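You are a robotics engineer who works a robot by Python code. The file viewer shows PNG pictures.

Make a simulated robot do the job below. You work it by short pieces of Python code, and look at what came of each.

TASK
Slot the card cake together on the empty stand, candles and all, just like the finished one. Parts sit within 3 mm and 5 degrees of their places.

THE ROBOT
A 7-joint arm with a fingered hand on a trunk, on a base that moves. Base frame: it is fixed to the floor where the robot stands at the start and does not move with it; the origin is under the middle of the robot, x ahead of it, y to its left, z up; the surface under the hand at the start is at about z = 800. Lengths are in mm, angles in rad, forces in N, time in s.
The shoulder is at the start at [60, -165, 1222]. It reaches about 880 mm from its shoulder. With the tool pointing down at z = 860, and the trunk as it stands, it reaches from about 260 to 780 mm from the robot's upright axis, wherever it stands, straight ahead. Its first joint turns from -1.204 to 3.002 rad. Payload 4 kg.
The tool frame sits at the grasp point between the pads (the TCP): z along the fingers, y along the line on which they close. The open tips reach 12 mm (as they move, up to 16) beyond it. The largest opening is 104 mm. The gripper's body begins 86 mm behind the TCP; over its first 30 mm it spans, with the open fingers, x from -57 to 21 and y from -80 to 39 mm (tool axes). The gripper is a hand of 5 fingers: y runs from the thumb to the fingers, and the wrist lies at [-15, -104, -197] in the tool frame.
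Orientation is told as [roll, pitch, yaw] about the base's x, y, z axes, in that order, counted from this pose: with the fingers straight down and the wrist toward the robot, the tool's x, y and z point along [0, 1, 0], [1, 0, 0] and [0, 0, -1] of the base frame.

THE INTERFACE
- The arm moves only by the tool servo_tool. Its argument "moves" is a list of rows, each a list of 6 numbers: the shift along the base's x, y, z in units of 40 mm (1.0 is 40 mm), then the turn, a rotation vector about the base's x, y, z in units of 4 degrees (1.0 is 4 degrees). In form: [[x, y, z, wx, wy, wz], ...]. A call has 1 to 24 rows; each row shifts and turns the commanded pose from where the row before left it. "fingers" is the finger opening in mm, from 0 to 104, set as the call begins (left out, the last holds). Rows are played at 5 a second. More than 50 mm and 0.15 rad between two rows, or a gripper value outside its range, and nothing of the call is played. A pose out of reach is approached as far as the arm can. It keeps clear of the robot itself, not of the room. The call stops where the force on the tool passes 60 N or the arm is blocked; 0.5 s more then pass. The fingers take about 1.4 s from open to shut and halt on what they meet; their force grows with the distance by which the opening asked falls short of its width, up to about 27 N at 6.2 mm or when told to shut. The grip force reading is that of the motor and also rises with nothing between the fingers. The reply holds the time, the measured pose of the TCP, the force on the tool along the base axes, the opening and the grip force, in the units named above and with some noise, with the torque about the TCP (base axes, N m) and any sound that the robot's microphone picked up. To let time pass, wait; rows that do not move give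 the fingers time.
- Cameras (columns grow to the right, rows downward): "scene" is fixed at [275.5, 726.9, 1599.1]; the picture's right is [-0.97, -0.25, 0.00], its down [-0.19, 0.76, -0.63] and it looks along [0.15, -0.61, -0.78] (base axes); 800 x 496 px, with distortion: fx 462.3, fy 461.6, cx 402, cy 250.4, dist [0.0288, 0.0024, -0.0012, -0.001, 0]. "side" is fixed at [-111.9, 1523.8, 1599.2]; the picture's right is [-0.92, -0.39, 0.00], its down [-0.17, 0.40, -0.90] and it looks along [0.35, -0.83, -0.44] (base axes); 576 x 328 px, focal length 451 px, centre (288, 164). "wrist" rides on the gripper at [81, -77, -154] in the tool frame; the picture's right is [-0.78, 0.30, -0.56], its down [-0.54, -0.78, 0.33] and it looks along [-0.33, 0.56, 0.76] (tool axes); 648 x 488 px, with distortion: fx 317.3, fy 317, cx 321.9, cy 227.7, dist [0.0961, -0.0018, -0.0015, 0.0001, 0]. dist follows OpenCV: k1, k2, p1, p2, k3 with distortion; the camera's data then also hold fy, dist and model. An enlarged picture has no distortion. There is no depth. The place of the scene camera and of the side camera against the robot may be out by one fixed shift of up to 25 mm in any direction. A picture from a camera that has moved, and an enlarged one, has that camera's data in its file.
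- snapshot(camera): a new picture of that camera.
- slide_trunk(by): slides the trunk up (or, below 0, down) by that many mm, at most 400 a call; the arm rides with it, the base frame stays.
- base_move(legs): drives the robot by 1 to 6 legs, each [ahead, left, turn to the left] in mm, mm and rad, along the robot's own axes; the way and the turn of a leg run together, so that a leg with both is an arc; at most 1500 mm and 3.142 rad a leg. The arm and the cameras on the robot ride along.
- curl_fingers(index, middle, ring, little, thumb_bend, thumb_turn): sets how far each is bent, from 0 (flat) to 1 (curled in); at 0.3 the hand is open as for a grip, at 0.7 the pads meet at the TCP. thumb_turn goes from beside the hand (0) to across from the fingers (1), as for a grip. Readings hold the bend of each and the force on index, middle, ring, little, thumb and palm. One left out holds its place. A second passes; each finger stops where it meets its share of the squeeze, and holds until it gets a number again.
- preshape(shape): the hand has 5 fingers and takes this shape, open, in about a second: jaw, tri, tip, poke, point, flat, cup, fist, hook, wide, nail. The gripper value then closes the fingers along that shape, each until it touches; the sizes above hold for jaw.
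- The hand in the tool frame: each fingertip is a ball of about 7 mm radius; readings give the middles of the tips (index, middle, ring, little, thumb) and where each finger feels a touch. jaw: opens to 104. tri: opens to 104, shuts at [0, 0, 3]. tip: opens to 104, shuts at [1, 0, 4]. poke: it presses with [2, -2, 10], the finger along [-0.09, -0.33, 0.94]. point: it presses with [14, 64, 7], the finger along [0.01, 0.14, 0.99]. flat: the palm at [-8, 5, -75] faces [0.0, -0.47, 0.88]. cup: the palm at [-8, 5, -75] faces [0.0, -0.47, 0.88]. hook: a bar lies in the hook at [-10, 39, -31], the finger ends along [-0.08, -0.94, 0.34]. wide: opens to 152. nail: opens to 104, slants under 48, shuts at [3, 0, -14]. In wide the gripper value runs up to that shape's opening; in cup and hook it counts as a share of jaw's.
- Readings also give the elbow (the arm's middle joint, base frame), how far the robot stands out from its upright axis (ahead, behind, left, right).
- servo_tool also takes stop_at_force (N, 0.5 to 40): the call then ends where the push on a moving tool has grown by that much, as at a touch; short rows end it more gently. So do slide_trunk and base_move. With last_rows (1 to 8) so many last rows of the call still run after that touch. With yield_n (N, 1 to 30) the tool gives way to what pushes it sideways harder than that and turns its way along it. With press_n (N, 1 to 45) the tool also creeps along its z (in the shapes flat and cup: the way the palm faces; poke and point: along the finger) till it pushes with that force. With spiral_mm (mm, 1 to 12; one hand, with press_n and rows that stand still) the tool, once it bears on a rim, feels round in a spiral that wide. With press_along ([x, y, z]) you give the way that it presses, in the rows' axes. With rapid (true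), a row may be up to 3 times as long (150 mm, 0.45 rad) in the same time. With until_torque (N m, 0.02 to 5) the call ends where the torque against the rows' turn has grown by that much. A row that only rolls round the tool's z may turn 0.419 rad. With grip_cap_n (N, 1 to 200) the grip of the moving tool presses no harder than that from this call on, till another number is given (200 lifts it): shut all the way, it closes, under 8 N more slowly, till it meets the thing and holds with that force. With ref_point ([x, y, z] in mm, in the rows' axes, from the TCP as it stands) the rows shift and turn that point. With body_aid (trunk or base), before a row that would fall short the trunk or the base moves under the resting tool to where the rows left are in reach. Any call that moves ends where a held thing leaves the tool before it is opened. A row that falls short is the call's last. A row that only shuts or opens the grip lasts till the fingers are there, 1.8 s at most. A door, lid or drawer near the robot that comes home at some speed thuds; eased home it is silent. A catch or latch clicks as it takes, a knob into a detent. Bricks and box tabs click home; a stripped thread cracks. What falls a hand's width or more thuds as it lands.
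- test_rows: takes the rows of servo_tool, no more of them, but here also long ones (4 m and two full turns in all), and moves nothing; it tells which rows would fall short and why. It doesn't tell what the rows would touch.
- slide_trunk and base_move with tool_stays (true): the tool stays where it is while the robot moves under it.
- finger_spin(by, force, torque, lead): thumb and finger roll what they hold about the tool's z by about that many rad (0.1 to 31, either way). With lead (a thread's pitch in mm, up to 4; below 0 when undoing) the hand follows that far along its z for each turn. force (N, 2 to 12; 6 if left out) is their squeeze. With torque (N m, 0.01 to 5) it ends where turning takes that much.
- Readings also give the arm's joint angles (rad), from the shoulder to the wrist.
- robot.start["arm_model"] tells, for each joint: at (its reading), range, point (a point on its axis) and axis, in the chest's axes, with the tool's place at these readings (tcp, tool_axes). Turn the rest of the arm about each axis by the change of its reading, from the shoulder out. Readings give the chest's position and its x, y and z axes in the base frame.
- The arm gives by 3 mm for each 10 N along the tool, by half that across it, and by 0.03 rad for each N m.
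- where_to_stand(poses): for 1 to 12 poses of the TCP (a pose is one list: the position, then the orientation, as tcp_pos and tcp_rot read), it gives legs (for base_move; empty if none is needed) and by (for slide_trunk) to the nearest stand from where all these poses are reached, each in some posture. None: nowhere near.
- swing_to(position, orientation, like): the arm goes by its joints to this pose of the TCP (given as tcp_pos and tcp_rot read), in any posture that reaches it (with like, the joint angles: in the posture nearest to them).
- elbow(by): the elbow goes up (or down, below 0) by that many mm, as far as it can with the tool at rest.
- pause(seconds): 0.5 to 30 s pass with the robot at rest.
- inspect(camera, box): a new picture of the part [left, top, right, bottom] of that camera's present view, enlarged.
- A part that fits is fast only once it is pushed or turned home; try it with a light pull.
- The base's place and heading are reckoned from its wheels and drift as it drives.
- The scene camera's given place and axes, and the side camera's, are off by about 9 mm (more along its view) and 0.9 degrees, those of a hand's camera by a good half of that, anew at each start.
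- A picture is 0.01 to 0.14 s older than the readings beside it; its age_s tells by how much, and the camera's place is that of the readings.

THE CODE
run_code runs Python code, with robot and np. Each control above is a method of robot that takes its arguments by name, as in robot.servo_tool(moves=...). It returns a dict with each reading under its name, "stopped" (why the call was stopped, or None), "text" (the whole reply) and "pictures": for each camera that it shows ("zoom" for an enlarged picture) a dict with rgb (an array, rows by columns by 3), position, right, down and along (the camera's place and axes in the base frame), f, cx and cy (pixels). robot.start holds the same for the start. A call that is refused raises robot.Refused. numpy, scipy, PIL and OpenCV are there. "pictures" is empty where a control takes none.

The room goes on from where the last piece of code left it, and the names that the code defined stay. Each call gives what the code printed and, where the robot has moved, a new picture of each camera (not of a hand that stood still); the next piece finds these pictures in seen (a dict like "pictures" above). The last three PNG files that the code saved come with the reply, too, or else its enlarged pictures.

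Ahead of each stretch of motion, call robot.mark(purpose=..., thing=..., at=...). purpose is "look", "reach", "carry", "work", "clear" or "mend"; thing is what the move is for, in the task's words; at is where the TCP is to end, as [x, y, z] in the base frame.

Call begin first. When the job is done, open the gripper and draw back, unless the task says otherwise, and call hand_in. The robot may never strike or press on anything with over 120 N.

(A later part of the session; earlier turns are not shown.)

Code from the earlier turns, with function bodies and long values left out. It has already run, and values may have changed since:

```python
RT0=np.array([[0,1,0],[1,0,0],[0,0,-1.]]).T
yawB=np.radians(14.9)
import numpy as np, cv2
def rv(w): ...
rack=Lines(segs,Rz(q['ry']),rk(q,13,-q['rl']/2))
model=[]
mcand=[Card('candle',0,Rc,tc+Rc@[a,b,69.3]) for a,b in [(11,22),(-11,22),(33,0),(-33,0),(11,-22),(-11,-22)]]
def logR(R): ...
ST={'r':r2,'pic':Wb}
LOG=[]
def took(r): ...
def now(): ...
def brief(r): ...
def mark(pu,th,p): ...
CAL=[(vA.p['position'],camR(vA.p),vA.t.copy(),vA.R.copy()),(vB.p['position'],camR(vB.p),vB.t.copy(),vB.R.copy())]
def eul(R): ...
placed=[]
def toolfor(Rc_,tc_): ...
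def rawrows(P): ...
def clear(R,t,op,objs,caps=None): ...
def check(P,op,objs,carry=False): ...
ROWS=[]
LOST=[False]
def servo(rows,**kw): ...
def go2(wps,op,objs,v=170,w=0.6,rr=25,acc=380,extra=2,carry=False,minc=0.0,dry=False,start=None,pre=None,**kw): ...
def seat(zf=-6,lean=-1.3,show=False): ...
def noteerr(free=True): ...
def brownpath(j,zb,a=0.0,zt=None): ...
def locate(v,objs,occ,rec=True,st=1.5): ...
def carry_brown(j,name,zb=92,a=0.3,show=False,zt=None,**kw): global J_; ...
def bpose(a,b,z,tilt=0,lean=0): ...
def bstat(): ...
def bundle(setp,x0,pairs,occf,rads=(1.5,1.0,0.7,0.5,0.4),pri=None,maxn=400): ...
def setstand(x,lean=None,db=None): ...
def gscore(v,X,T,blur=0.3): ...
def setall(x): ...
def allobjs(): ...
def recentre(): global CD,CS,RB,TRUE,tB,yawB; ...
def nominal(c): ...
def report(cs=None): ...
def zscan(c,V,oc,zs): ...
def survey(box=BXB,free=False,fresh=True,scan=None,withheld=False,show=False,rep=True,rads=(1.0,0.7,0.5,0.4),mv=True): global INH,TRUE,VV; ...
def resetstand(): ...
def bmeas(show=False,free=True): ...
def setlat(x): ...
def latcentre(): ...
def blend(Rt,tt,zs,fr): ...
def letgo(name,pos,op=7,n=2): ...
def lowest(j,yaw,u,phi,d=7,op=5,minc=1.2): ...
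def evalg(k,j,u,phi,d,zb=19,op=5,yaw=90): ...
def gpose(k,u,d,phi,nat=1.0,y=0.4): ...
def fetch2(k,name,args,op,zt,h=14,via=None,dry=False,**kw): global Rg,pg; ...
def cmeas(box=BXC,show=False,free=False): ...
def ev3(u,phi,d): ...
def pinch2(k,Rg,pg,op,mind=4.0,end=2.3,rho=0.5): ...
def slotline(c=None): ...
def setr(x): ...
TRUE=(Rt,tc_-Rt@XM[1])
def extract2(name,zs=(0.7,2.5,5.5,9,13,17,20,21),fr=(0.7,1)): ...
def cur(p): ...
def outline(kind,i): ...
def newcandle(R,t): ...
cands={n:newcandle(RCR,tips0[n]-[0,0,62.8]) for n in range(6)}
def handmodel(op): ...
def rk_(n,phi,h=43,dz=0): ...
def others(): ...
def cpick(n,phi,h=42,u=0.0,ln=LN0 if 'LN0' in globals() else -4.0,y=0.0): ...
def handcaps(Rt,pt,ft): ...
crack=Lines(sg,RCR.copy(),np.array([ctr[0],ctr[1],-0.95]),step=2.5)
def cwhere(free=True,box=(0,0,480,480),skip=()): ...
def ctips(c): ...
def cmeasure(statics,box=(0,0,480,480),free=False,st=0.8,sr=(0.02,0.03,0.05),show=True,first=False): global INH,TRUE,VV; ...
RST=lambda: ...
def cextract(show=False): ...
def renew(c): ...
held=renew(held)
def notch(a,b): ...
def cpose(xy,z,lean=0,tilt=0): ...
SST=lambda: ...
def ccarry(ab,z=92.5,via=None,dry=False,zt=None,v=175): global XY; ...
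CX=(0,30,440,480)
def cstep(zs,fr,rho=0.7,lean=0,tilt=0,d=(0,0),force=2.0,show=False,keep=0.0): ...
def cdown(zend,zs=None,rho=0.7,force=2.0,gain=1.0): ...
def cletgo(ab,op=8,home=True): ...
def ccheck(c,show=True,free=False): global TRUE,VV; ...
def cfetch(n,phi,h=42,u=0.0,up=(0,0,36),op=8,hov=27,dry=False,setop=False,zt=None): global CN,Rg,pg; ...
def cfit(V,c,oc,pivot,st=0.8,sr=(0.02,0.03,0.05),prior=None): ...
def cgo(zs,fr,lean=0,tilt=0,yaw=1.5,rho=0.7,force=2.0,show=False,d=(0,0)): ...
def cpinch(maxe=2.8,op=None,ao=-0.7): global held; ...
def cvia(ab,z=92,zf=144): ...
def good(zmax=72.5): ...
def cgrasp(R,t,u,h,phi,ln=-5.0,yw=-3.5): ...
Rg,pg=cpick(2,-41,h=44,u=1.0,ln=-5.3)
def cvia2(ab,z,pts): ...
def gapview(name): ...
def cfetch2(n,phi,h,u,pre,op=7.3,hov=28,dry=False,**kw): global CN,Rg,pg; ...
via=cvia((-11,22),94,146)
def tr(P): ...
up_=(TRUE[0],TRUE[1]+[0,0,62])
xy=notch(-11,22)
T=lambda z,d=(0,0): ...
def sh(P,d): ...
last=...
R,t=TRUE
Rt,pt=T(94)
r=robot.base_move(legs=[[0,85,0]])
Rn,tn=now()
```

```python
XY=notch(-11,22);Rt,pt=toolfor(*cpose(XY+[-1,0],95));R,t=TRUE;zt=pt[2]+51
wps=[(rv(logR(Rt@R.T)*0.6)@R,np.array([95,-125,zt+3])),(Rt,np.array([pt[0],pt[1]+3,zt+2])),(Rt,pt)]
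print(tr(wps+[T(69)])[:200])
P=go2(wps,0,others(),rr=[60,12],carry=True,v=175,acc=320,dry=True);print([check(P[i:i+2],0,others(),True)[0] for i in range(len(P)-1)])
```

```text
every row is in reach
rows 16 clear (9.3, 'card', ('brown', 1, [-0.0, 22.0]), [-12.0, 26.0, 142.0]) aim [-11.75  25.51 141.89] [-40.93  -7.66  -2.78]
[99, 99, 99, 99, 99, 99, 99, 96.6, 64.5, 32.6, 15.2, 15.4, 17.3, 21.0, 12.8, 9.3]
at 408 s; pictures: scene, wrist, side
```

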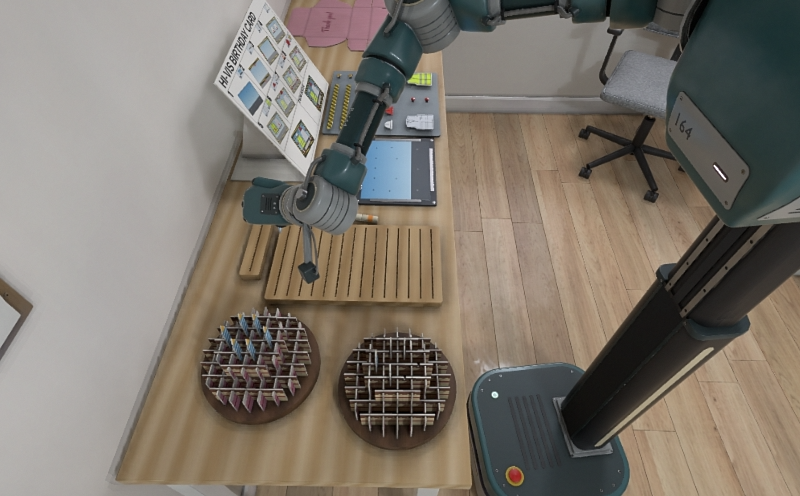

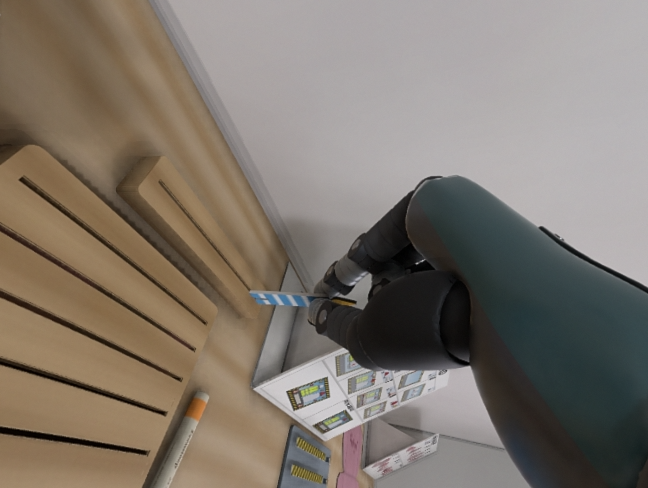

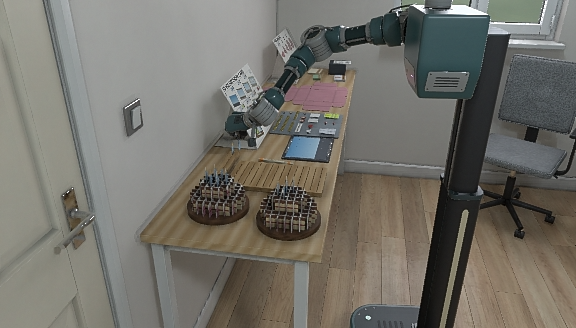

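```python
r=go2(wps,0,others(),rr=[60,12],carry=True,v=175,acc=320,extra=3,minc=3);print(r['finger forces'],r['joint angles'],r['fingertips'][0],r['fingertips'][4])
cmeasure(SST(),box=CX,free=True,st=1.2,sr=(0.04,0.03,0.05))
for z in (81,75,72,69): print(z,[clear(*toolfor(*cpose(XY,z)),op,placed)[:2] for op in (0,7)])
```

```text
rows 16 clear (9.3, 'card', ('brown', 1, [-0.0, 22.0]), [-12.0, 26.0, 142.0]) aim [-11.75  25.51 141.89] [-40.93  -7.66  -2.78]
tcpW [-10.36  23.89 139.8 ] rot [-40.99  -7.56  -2.82] F [-0.14  0.66 -0.1 ] T [-0.03  0.01  0.02] w 0.0 gf 4.8 stop None t 412.3
[5.1, 0.0, 0.1, 0.0, 5.1, 0.0] [1.222, -0.244, -2.082, 1.407, 0.73, -2.009, 1.71] [0.9, 5.0, 4.1] [-0.6, -6.5, 2.8]
cam shift [-1.78  1.11  0.27] [ 0.05 -0.19  0.14] inl 0.82 4981 sig [0.03 0.06 0.06]
n [ 0.17 -0.27 -1.7  -0.   -0.11  0.06] 0.5
fit 0.89 [(208, 220, 0.025), (114, 141, 0.127)] sig [0.13 0.3  0.14] [0.55 0.25 0.3 ]
candle [-12.6   23.02  93.9 ] [-0.27  0.38 -0.34] slot top [-12.54  23.06 102.1 ] in hand [ 8.26 40.63 -2.58] tips [ 6.2   0.05 43.39 -5.46 -0.33 43.64  0.73  0.09 43.44] true [-11.58  25.23 140.19]
81 [(3.0, 'idx3'), (0.4, 'idx3')]
75 [(1.8, 'idx3'), (-0.7, 'idx3')]
72 [(1.0, 'idx2'), (-1.1, 'idx3')]
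69 [(0.4, 'idx2'), (-1.4, 'idx3')]
at 412 s; pictures: scene, wrist, side, cm160.png
```

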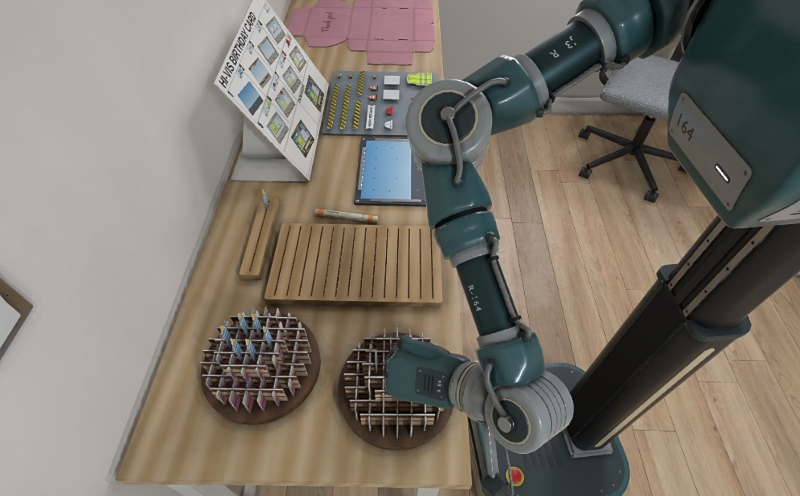

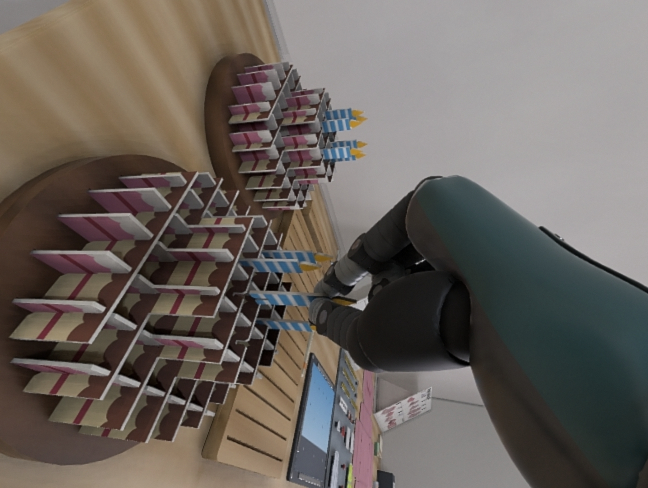

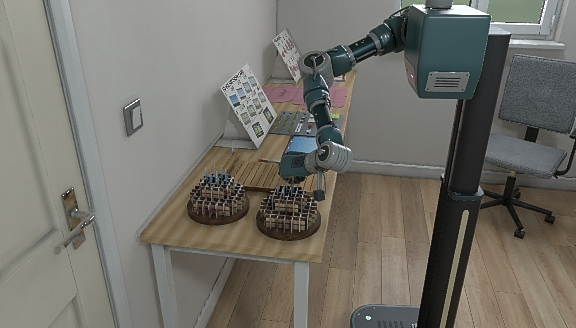

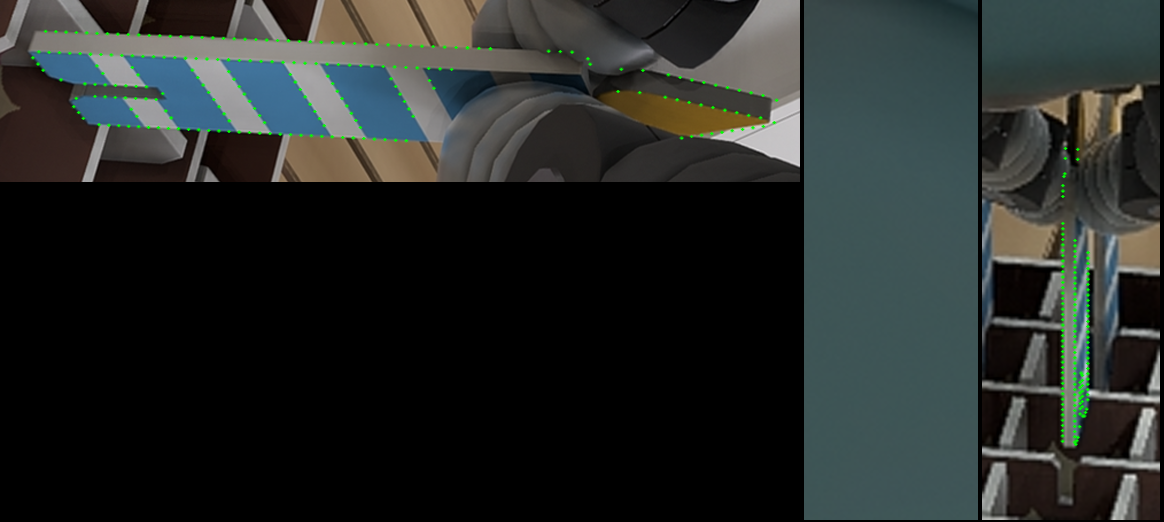

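```python
cgo([92.3,89.8,87,84,82,81],[0.6,1],lean=-0.7,tilt=0,yaw=0,rho=0.6,d=(-0.1,0));print(clear(*TRUE,0,placed));gapview('gap4.png')
```

```text
total [  0.53  -1.17 -12.88] [ 0.26 -1.08  0.34]
tcpW [-10.77  23.11 128.22] rot [-40.96  -8.53  -3.11] F [ 0.87  0.19 -0.4 ] T [ 0.01 -0.   -0.05] w 0.0 gf 5.5 stop None t 413.7
[5.0, 0.1, 0.0, 0.0, 5.1, 0.1] [0.9, 5.0, 4.1] [-0.6, -6.5, 2.8]
cam shift [-0.46  0.6  -0.58] [ 0.   -0.07  0.07] inl 0.81 4784 sig [0.03 0.06 0.06]
n [ 0.15 -0.34 -0.08 -0.31  0.17 -0.32] 0.0
fit 0.88 [(192, 209, 0.02), (106, 131, 0.138)] sig [0.14 0.32 0.14] [0.62 0.28 0.31]
candle [-11.31  21.65  81.46] [-0.12 -0.4  -0.46] slot top [-11.37  21.66  89.65] in hand [ 8.41 40.81 -2.49] tips [ 6.17  0.13 43.39 -5.49 -0.28 43.62  0.71  0.15 43.43] true [-10.95  23.81 127.74]
off foot [-0.17 -0.42] slot [-0.23 -0.4 ]
(3.5, 'idx3', ('candle', 0, [11.0, 22.0]))
at 414 s; pictures: scene, wrist, side, t1.png, gap4.png
```

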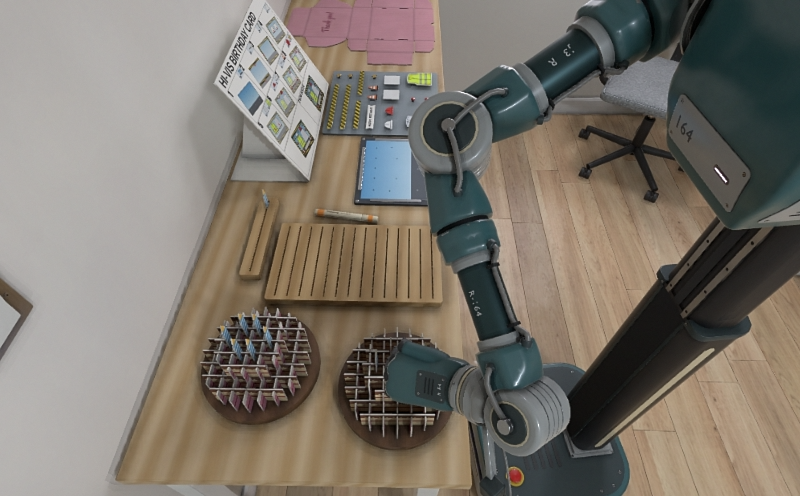

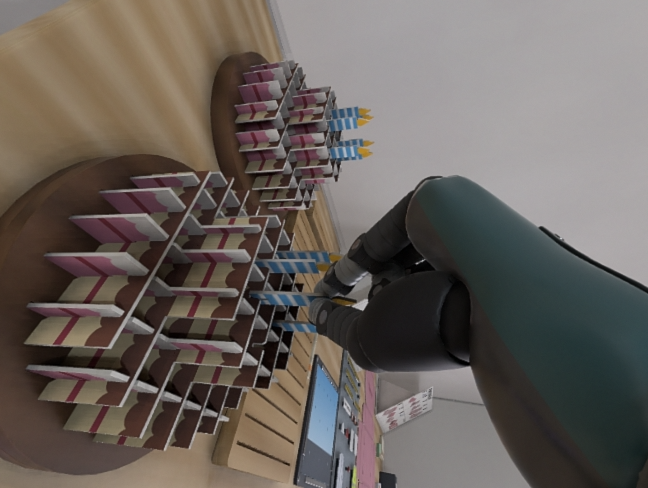

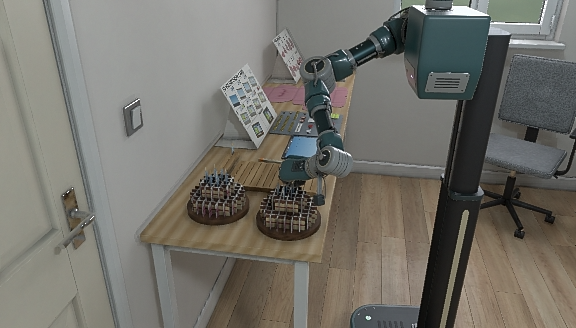

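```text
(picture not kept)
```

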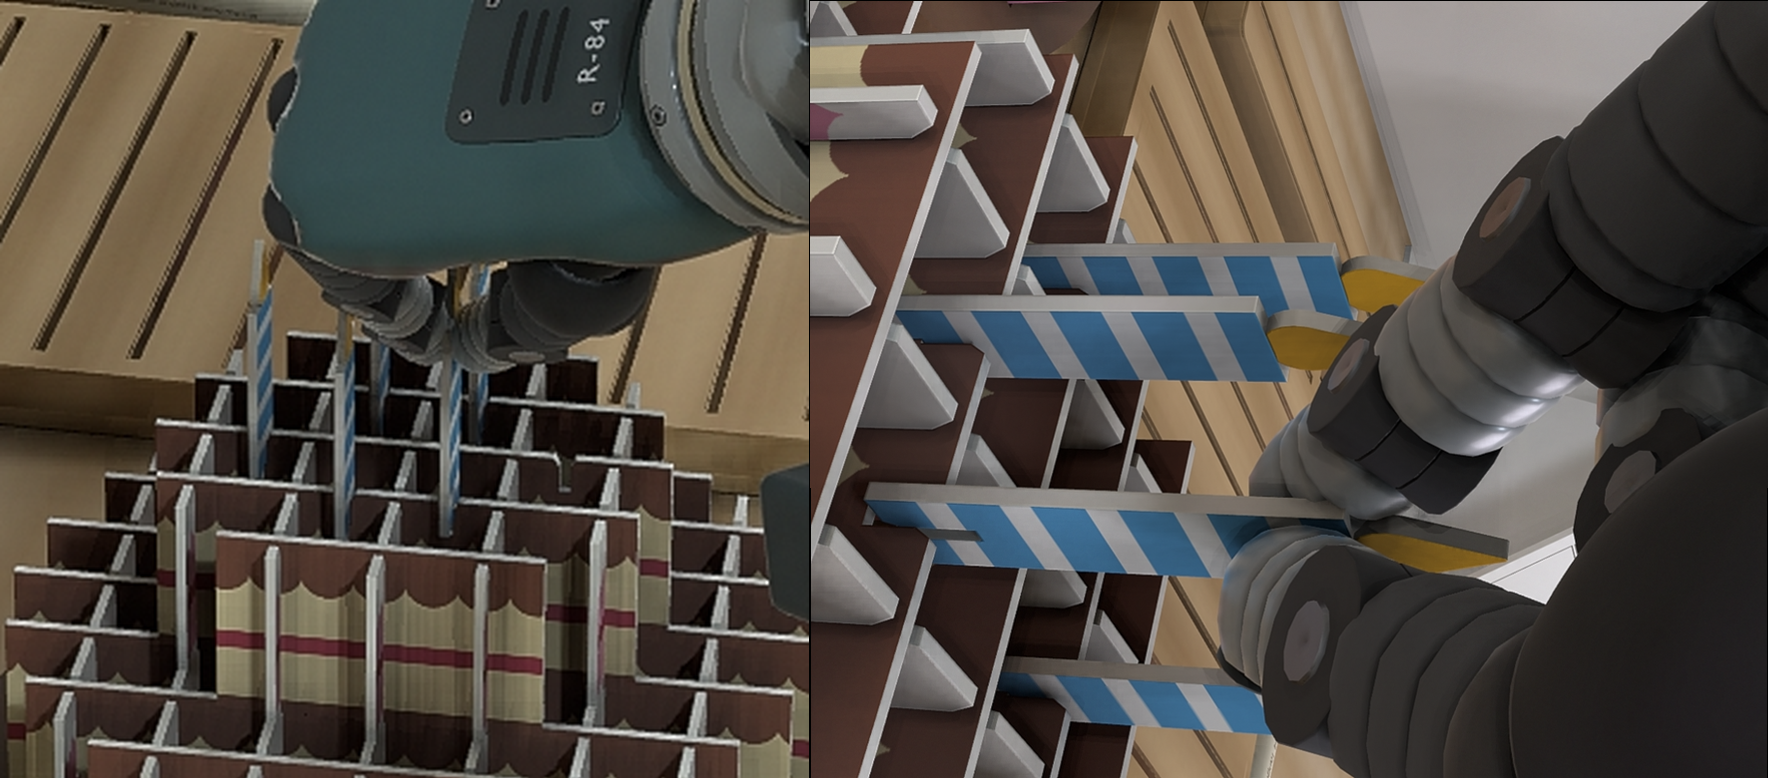

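```python
import inspect
print(held.t,eul(held.R),XY,TRUE[1],LOST)
gapview('gv_new1.png')
```

```text
[-11.31  21.65  81.46] [-0.12 -0.4  -0.46] [-11.14  22.07] [-10.95  23.81 127.74] [False]
at 414 s; pictures: gv_new1.png
```

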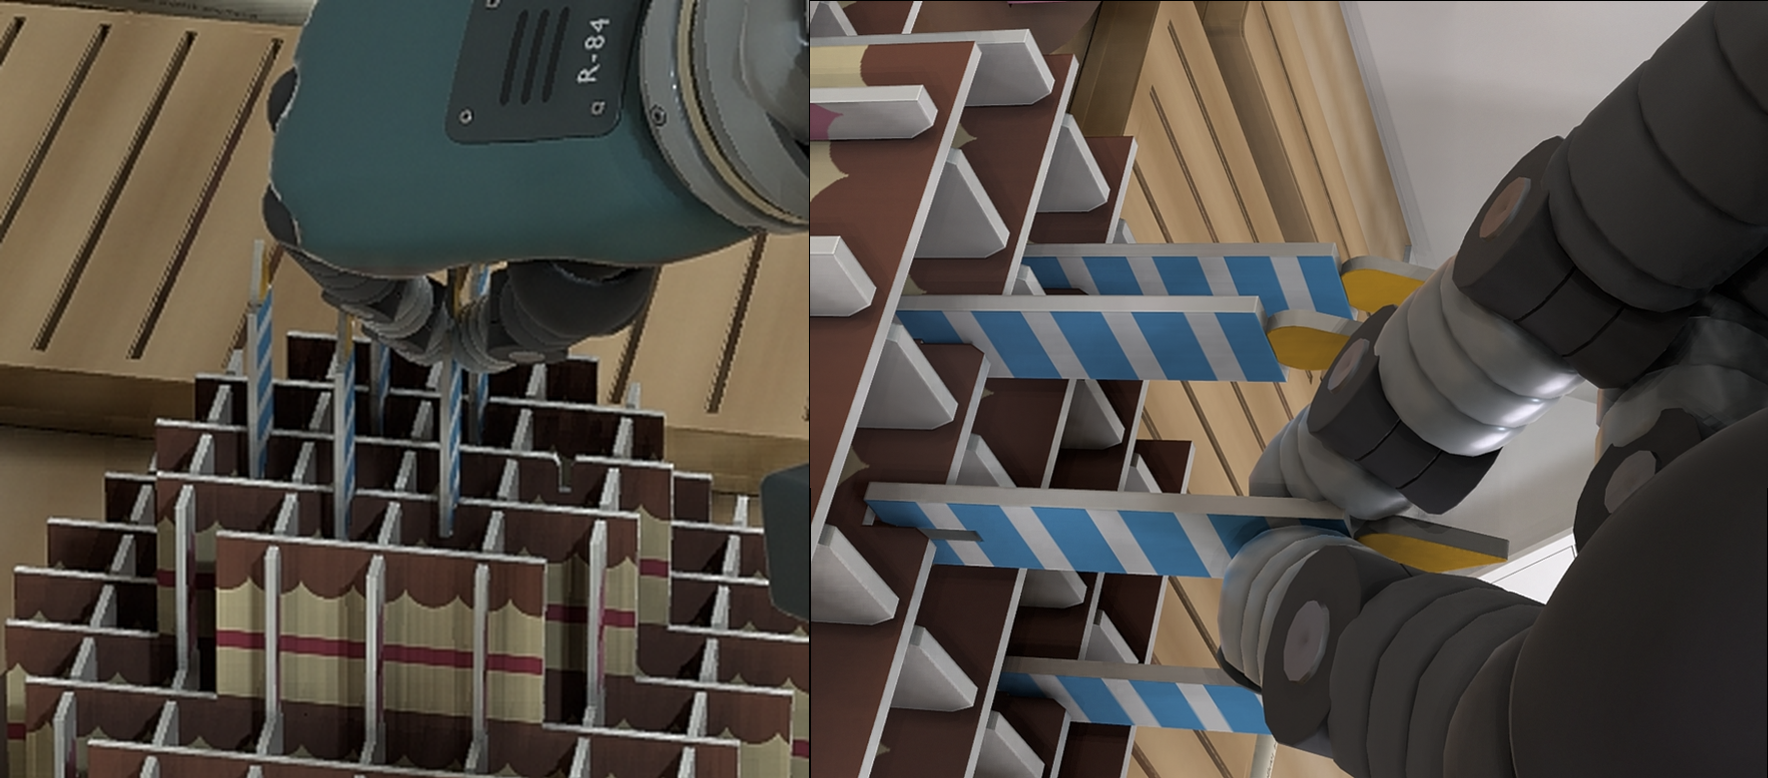

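```python
mark('carry','candle',TRUE[1]-[0,0,10.5])
f=cgo([80.5,78,75.5,73,71],[0.8,1],lean=-0.6,tilt=0,yaw=0,rho=0.8)
print(good(),ST['r']['stopped'])
gapview('gv_new2.png')
print([clear(*TRUE,op,placed) for op in (0,2,4,6)])
```

```text
total [  0.03   0.32 -10.45] [ 0.12 -0.2   0.46]
tcpW [-10.62  23.48 115.31] rot [-40.46  -9.08  -2.76] F [ 0.48 -0.95 -0.5 ] T [-0.01  0.01  0.01] w 0.0 gf 4.9 stop None t 415.2
[4.9, 0.0, 0.0, 0.0, 5.1, 0.1] [0.9, 5.0, 4.1] [-0.6, -6.5, 2.8]
cam shift [-0.58  0.42  0.92] [ 0.02 -0.11  0.01] inl 0.8 4558 sig [0.03 0.06 0.06]
n [-0.02 -0.47 -1.02  0.11 -0.09 -0.24] 0.0
fit 0.87 [(143, 156, 0.023), (71, 91, 0.105)] sig [0.21 0.47 0.15] [0.87 0.41 0.39]
candle [-11.14  22.05  69.97] [ 0.45 -0.55 -0.03] slot top [-11.21  21.98  78.17] in hand [ 8.69 40.89 -2.53] tips [ 6.05  0.31 43.47 -5.61 -0.1  43.64  0.58  0.33 43.49] true [-11.06  23.94 116.33]
off foot [ 0.01 -0.01] slot [-0.08 -0.08]
True None
[(1.1, 'idx2', ('candle', 0, [11.0, 22.0])), (0.8, 'idx2', ('candle', 0, [11.0, 22.0])), (0.3, 'idx2', ('candle', 0, [11.0, 22.0])), (-0.3, 'idx3', ('candle', 0, [11.0, 22.0]))]
at 415 s; pictures: scene, wrist, side, t0.png, gv_new2.png
```

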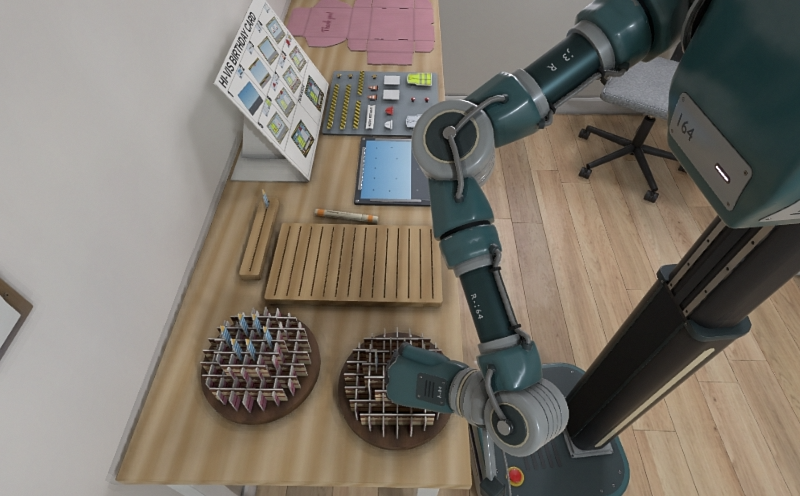

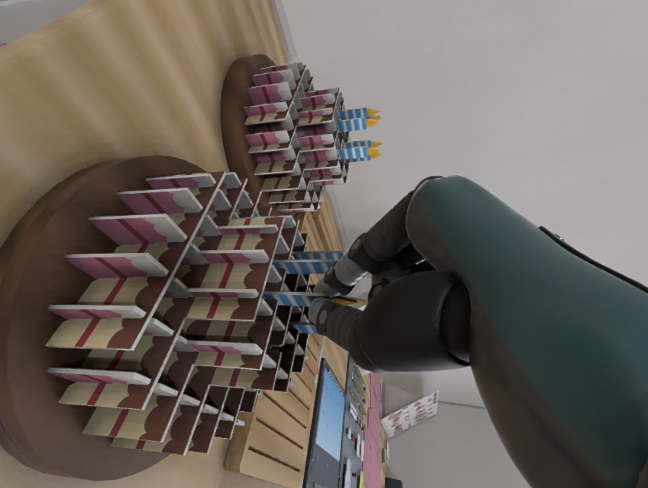

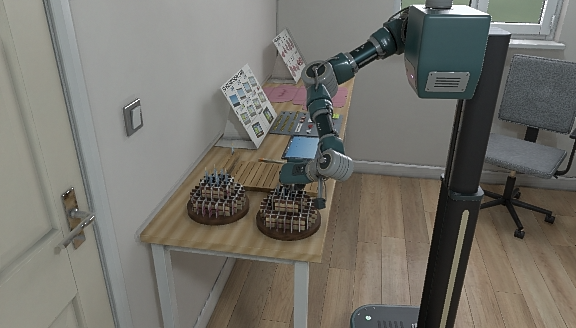

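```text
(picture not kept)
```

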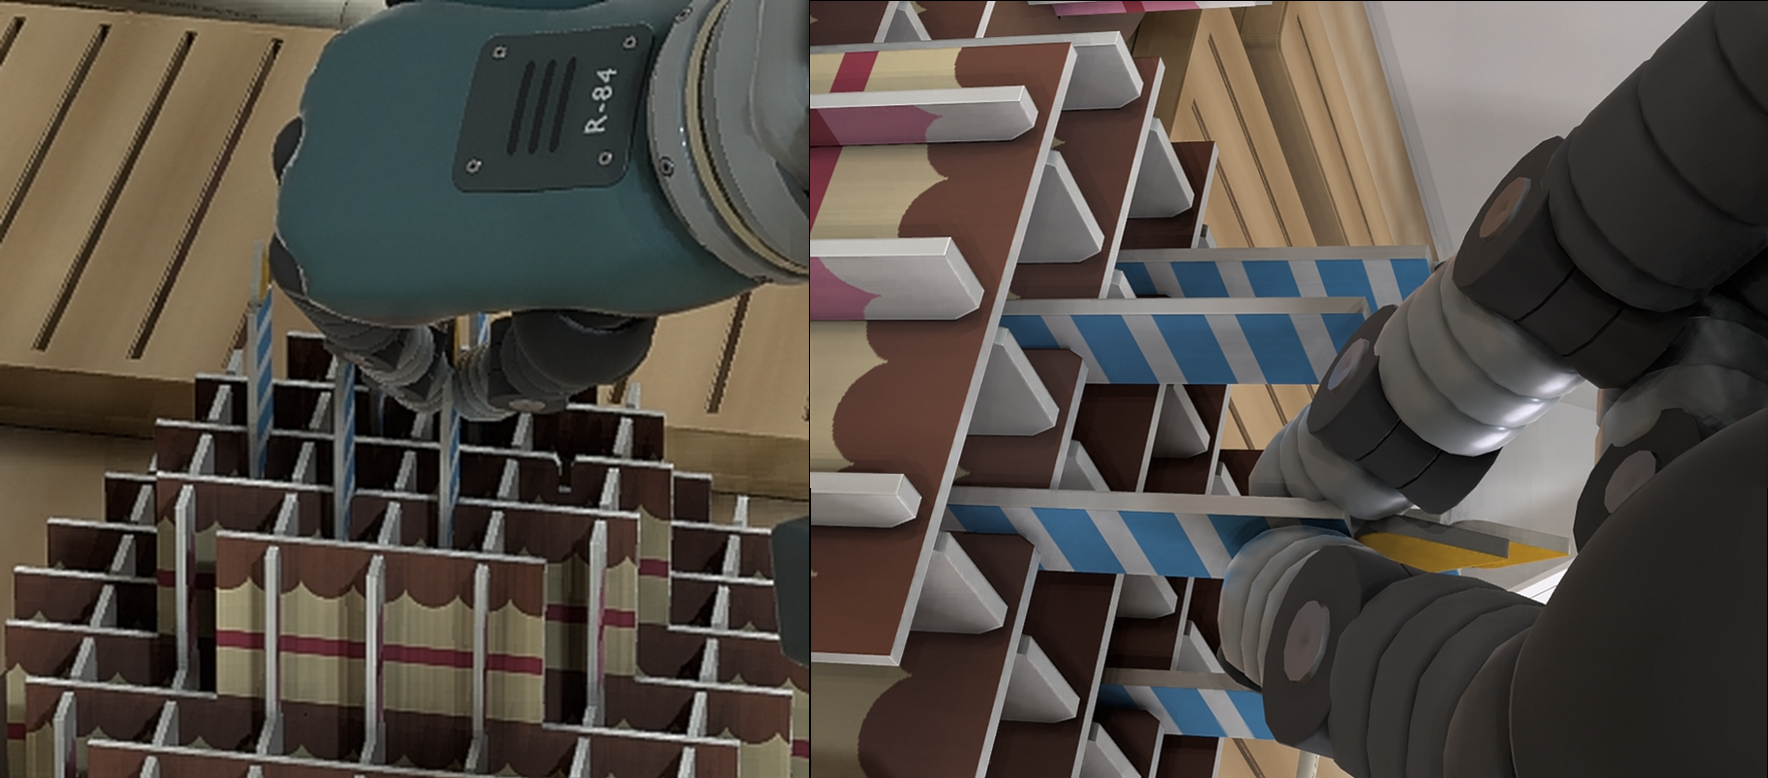

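```python
seenop=set()
for rows,kw,i in ROWS[-30:]:
    if 'fingers' in kw:
        r=LOG[i];ft=np.array(r['fingertips'])[[0,4]]
        print(kw['fingers'],r.get('opening',r.get('gripper')),ft.ravel())
print(ST['r'].keys())
```

```text
12 None [  1.1  13.    4.5  -0.5 -15.3   2.3]
8 None [  1.2  10.5   4.7   0.2 -11.9   3.4]
0 None [ 0.9  6.4  4.4  0.2 -6.2  3.4]
8 None [  1.1  10.8   4.6   0.4 -11.4   3.1]
0 None [ 0.8  5.9  4.8  0.2 -6.4  3. ]
6 None [  1.1  10.2   3.3   0.  -11.3   3.1]
0 None [ 0.9  5.   4.1 -0.1 -8.1  3.2]
dict_keys(['stopped', 'text', 'clock', 'tcp_pos', 'tcp_rot', 'contact_force', 'ft_torque', 'width', 'grip_force', 'shape', 'bend', 'finger forces', 'fingertips', 'touch', 'joint angles', 'elbow', "joints allow a turn about the tool's z of", 'trunk travel left (down, up)', 'robot x, y, heading', 'stands out', 'chest position', 'chest axes', 'pictures'])
at 415 s; pictures: none, as the robot has not moved
```

```python
R,t=TRUE
held.pos=(-11,22);mark('clear','candle',t+[-0.7,0,0])
r=servo(rawrows([TRUE,(R,t+[-0.2,0,0]),(R,t+[-0.7,0,0])])+[[0]*6],fingers=4)
placed.append(held);held.zmin=None
print(np.array(r['fingertips'])[[0,4]].ravel(),r['finger forces'])
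ccheck(held)
print([clear(*TRUE,4,[c]) for c in placed if c.kind=='candle'])
```

```text
tcpW [-10.63  22.56 116.12] rot [-40.56  -9.11  -2.89] F [ 0.19  0.78 -0.1 ] T [-0.01  0.01 -0.02] w 3.7 gf 0.0 stop None t 417.2
[  0.6   8.5   3.8   0.1 -10.3   3.6] [0.1, 0.0, 0.0, 0.0, 0.0, 0.0]
cam shift [-0.7   1.17  1.32] [ 0.12 -0.05  0.14] inl 0.8 4563 sig [0.03 0.06 0.06]
true [-10.89  24.04 117.15] [-40.43  -9.2   -2.78]
n [ 0.85 -0.37 -0.2   0.12 -0.09 -0.23] 0.0
fit 0.92
candle (-11, 22) d [-0.2  0.2  0.1] rot [-0.2 -0.1 -0.3]
tips [ 9.25 -0.21 46.29 -9.37 -0.74 43.71  0.4  -0.24 45.28]
[(29.2, 'inail', ('candle', 0, [33.0, -0.0])), (32.2, 'idx3', ('candle', 0, [12.0, -22.0])), (0.4, 'idx3', ('candle', 0, [11.0, 22.0])), (30.8, 'th3', ('candle', 0, [-11.0, -22.0])), (-0.6, 'th3', ('candle', 0, [-11.0, 22.0]))]
at 417 s; pictures: scene, wrist, side, t1.png, cc163.png
```

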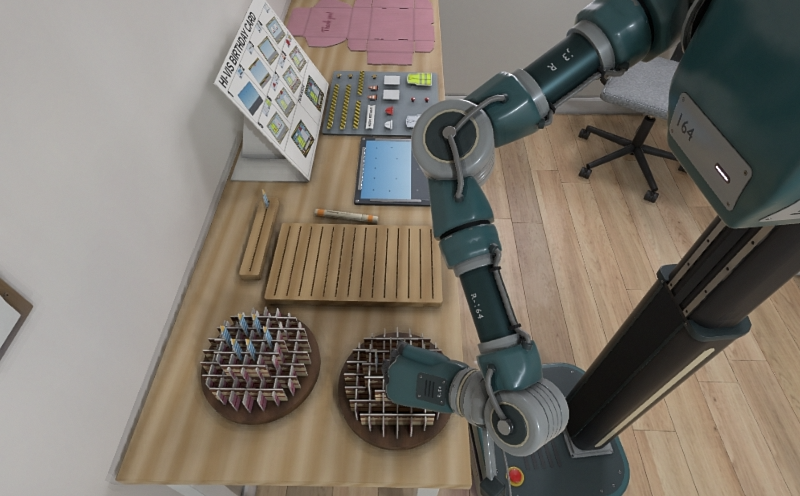

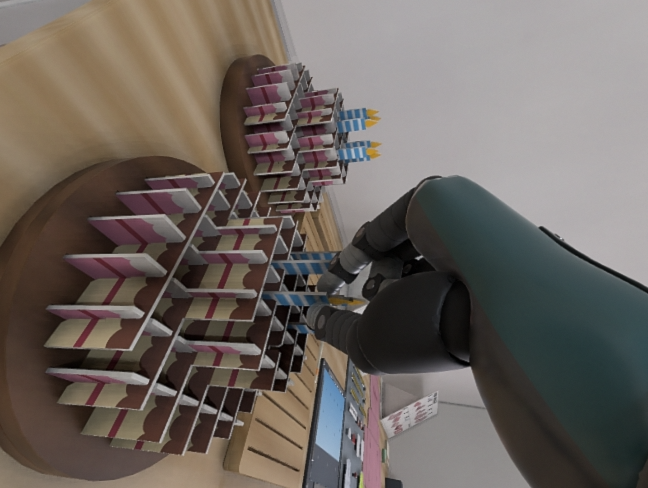

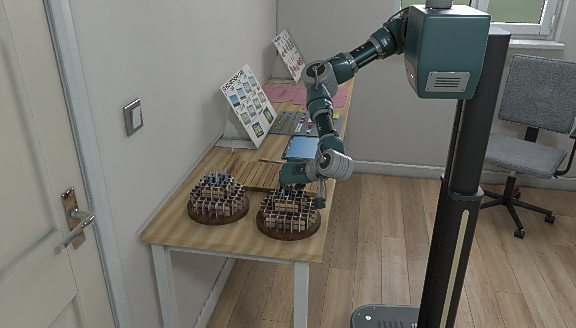

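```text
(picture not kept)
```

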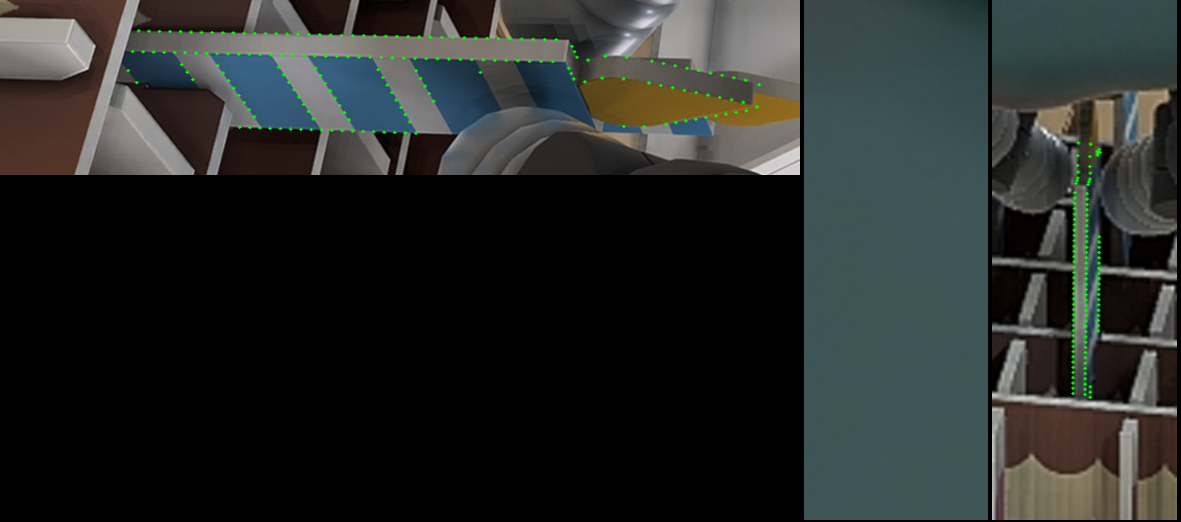

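```python
gapview('gv_new3.png')
print(cands.keys(),cands[0].t,eul(cands[0].R))
pre=[(-0.1,2.5,2.5),(-0.1,7,8),(0,11,17)]
R,t=TRUE
for d in pre: print(d,[clear(R,t+np.array(d),4,[c])[:2] for c in placed[-3:]])
cfetch2(0,-5,40,0,pre,op=4,dry=True)
print(eul(Rg@RT0.T),pg)
print(tr([(R,t+[0,11,40]),(Rg,np.array([pg[0]-14,pg[1]+10,112])),(Rg,pg+[0,0,28]),(Rg,pg)]))
# clearance at the final place
Rt,pt=cgrasp(*cpose(notch(-33,0),69),0,40,-5,-5.5)
print(pt,[clear(Rt,pt,op,placed) for op in (0,4,8,12)])
for ph in (-15,-10,0,5,10):
    Rt,pt=cgrasp(*cpose(notch(-33,0),69),0,40,ph,-5.5);print(ph,[clear(Rt,pt,op,placed) for op in (0,8)])
```

```text
dict_keys([0]) [ 296.2  -427.53  -12.73] [ 0.04  0.14 -1.42]
(-0.1, 2.5, 2.5) [(2.0, 'idx3'), (33.4, 'th3'), (-0.5, 'th3')]
(-0.1, 7, 8) [(3.8, 'inail'), (37.9, 'th3'), (0.1, 'th3')]
(0, 11, 17) [(8.3, 'inail'), (43.2, 'th3'), (4.0, 'th3')]
rows 23 clear (-0.5, 'th3', ('candle', 0, [-11.0, 22.0]), [-11.0, 27.0, 120.0]) aim [ 296.34 -427.68   58.72] [-4.89 -5.59 -4.58]
[-0.5, 0.1, 4.0, 6.9, 5.9, 15.1, 12.8, 27.7, 52.0, 81.8, 99, 99, 99, 99, 99, 99, 99, 99, 69.0, 42.1, 19.3, 5.9, 1.3]
[-4.89 -5.59 -4.58] [ 296.34 -427.68   30.72]
every row is in reach
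[-33.11   0.14 112.44] [(7.4, 'idx2', ('candle', 0, [-11.0, 22.0])), (6.7, 'idx2', ('candle', 0, [-11.0, 22.0])), (6.4, 'idx2', ('candle', 0, [-11.0, 22.0])), (6.2, 'idx2', ('candle', 0, [-11.0, 22.0]))]
-15 [(4.0, 'idx2', ('candle', 0, [-11.0, 22.0])), (4.0, 'idx2', ('candle', 0, [-11.0, 22.0]))]
-10 [(6.2, 'idx2', ('candle', 0, [-11.0, 22.0])), (5.3, 'idx2', ('candle', 0, [-11.0, 22.0]))]
0 [(8.5, 'idx2', ('candle', 0, [-11.0, 22.0])), (7.5, 'idx2', ('candle', 0, [-11.0, 22.0]))]
5 [(9.5, 'idx2', ('candle', 0, [-11.0, 22.0])), (8.7, 'idx2', ('candle', 0, [-11.0, 22.0]))]
10 [(9.3, 'idx2', ('candle', 0, [-11.0, -22.0])), (8.6, 'idx2', ('candle', 0, [-11.0, -22.0]))]
at 417 s; pictures: scene, wrist, side, gv_new3.png
```

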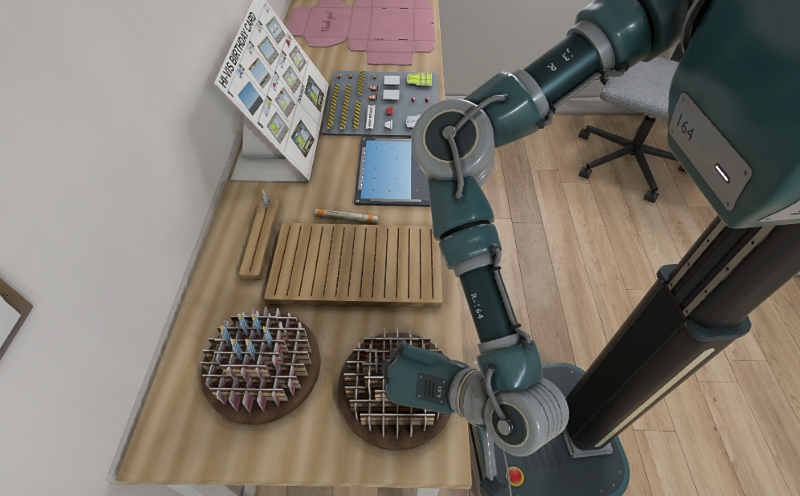

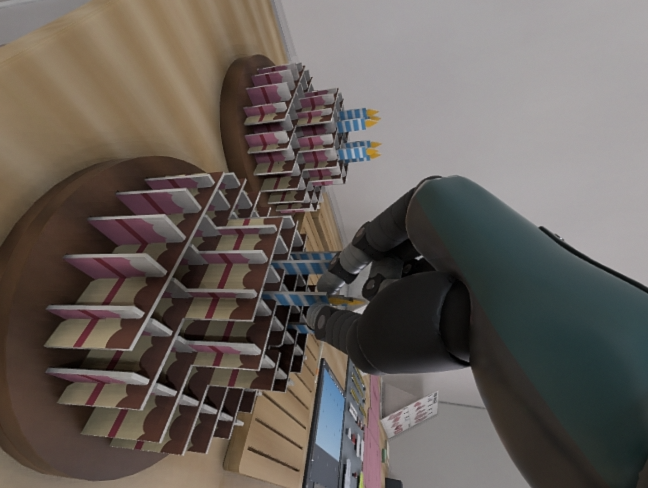

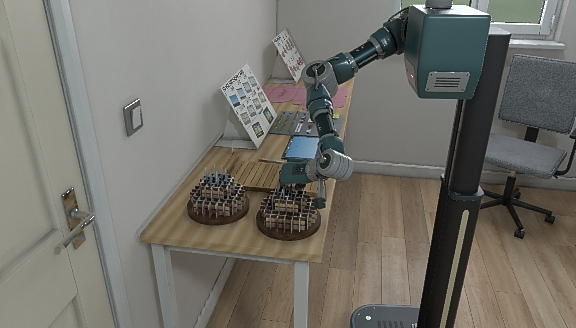

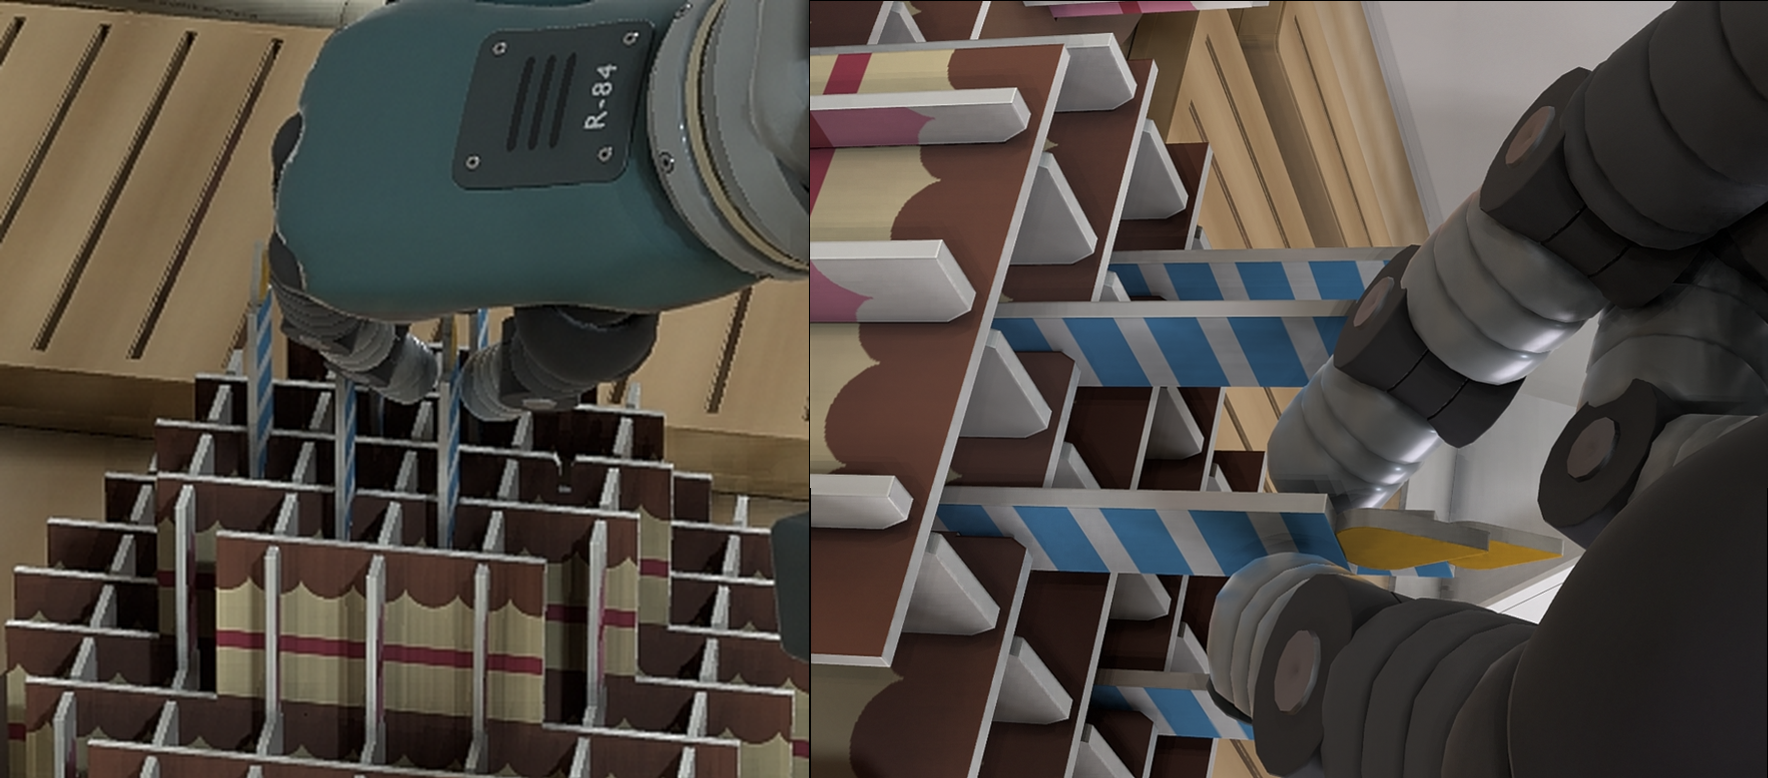

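```python
CN=(0,0,40,0);Rg,pg=cpick(0,0,h=40,u=0,ln=-5.5);R,t=TRUE
pre=[(-0.1,2.5,2.5),(-0.1,7,8),(0,12,18)]
PRE=[TRUE]+[(R,t+np.array(d,float)) for d in pre];t1=PRE[-1][1]
wps=[(R,t1+[1,2,27]),(rv(logR(Rg@R.T)*0.5)@R,np.array([95,-160,t1[2]+25])),(Rg,np.array([pg[0]-14,pg[1]+10,116])),(Rg,pg+[0,0,34])]
k=dict(rr=[16,60,30],v=195,start=PRE[-1],pre=PRE[:-1])
P=go2(wps,6,others(),dry=True,**k)
for i in range(len(P)-1): print(P[i+1][1].round(0),check(P[i:i+2],6,others()))
print(robot.test_rows(moves=rawrows(P))['text'].split('\nfingertips')[0])
Rt,pt=cgrasp(*cpose(notch(-33,0),69),0,40,0,-5.5)
print(tr([(R,t+[0,11,40]),(Rg,np.array([pg[0]-14,pg[1]+10,112])),(Rg,pg),(Rg,pg+[0,0,80]),(Rt,np.array([105,-140,195.])),(Rt,pt+[0,0,80]),(Rt,pt)]))
```

```text
rows 24 clear (0.6, 'th3', ('candle', 0, [-11.0, 22.0]), [-11.0, 27.0, 120.0]) aim [ 296.34 -427.98   64.69] [ 0.1  -5.5  -4.83]
[-11.  27. 120.] (0.6, 'th3', ('candle', 0, [-11.0, 22.0]), [-11.0, 27.0, 120.0])
[-11.  31. 125.] (1.0, 'th3', ('candle', 0, [-11.0, 22.0]), [-11.0, 31.0, 125.0])
[-11.  36. 135.] (5.6, 'th3', ('candle', 0, [-11.0, 22.0]), [-11.0, 36.0, 135.0])
[-11.  37. 144.] (9.2, 'th3', ('candle', 0, [-11.0, 22.0]), [-11.0, 37.0, 144.0])
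[ -5.  29. 162.] (10.5, 'th3', ('candle', 0, [-11.0, 22.0]), [-9.0, 34.0, 150.0])
[ 10.   1. 162.] (17.6, 'th3', ('candle', 0, [-11.0, 22.0]), [-2.0, 24.0, 162.0])
[ 25. -28. 161.] (17.8, 'th3', ('candle', 0, [12.0, -22.0]), [22.0, -22.0, 162.0])
[ 41. -57. 161.] (20.9, 'th3', ('candle', 0, [12.0, -22.0]), [28.0, -34.0, 161.0])
[ 56. -86. 161.] (41.9, 'th2', ('candle', 0, [12.0, -22.0]), [44.0, -63.0, 161.0])
[  72. -116.  161.] (67.3, 'th2', ('candle', 0, [12.0, -22.0]), [59.0, -92.0, 161.0])
[  88. -145.  159.] (97.0, 'th2', ('candle', 0, [12.0, -22.0]), [75.0, -122.0, 160.0])
[ 106. -174.  157.] (99,)
[ 126. -202.  153.] (99,)
[ 146. -230.  148.] (99,)
[ 166. -258.  143.] (99,)
[ 187. -287.  138.] (99,)
[ 207. -315.  134.] (99,)
[ 228. -343.  129.] (99,)
[ 248. -371.  124.] (98.8, 'idx3', ('candle', 0, [296.0, -428.0]), [248.0, -371.0, 124.0])
[ 268. -399.  119.] (69.7, 'idx3', ('candle', 0, [296.0, -428.0]), [268.0, -399.0, 119.0])
[ 284. -418.  104.] (44.8, 'idx3', ('candle', 0, [296.0, -428.0]), [284.0, -418.0, 104.0])
[ 291. -424.   84.] (24.0, 'idx3', ('candle', 0, [296.0, -428.0]), [291.0, -424.0, 84.0])
[ 295. -427.   70.] (11.6, 'idx3', ('candle', 0, [296.0, -428.0]), [295.0, -427.0, 70.0])
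[ 296. -428.   65.] (6.2, 'th3', ('candle', 0, [296.0, -428.0]), [296.0, -428.0, 65.0])
every row is in reach
every row is in reach
at 417 s; pictures: scene, wrist, side
```

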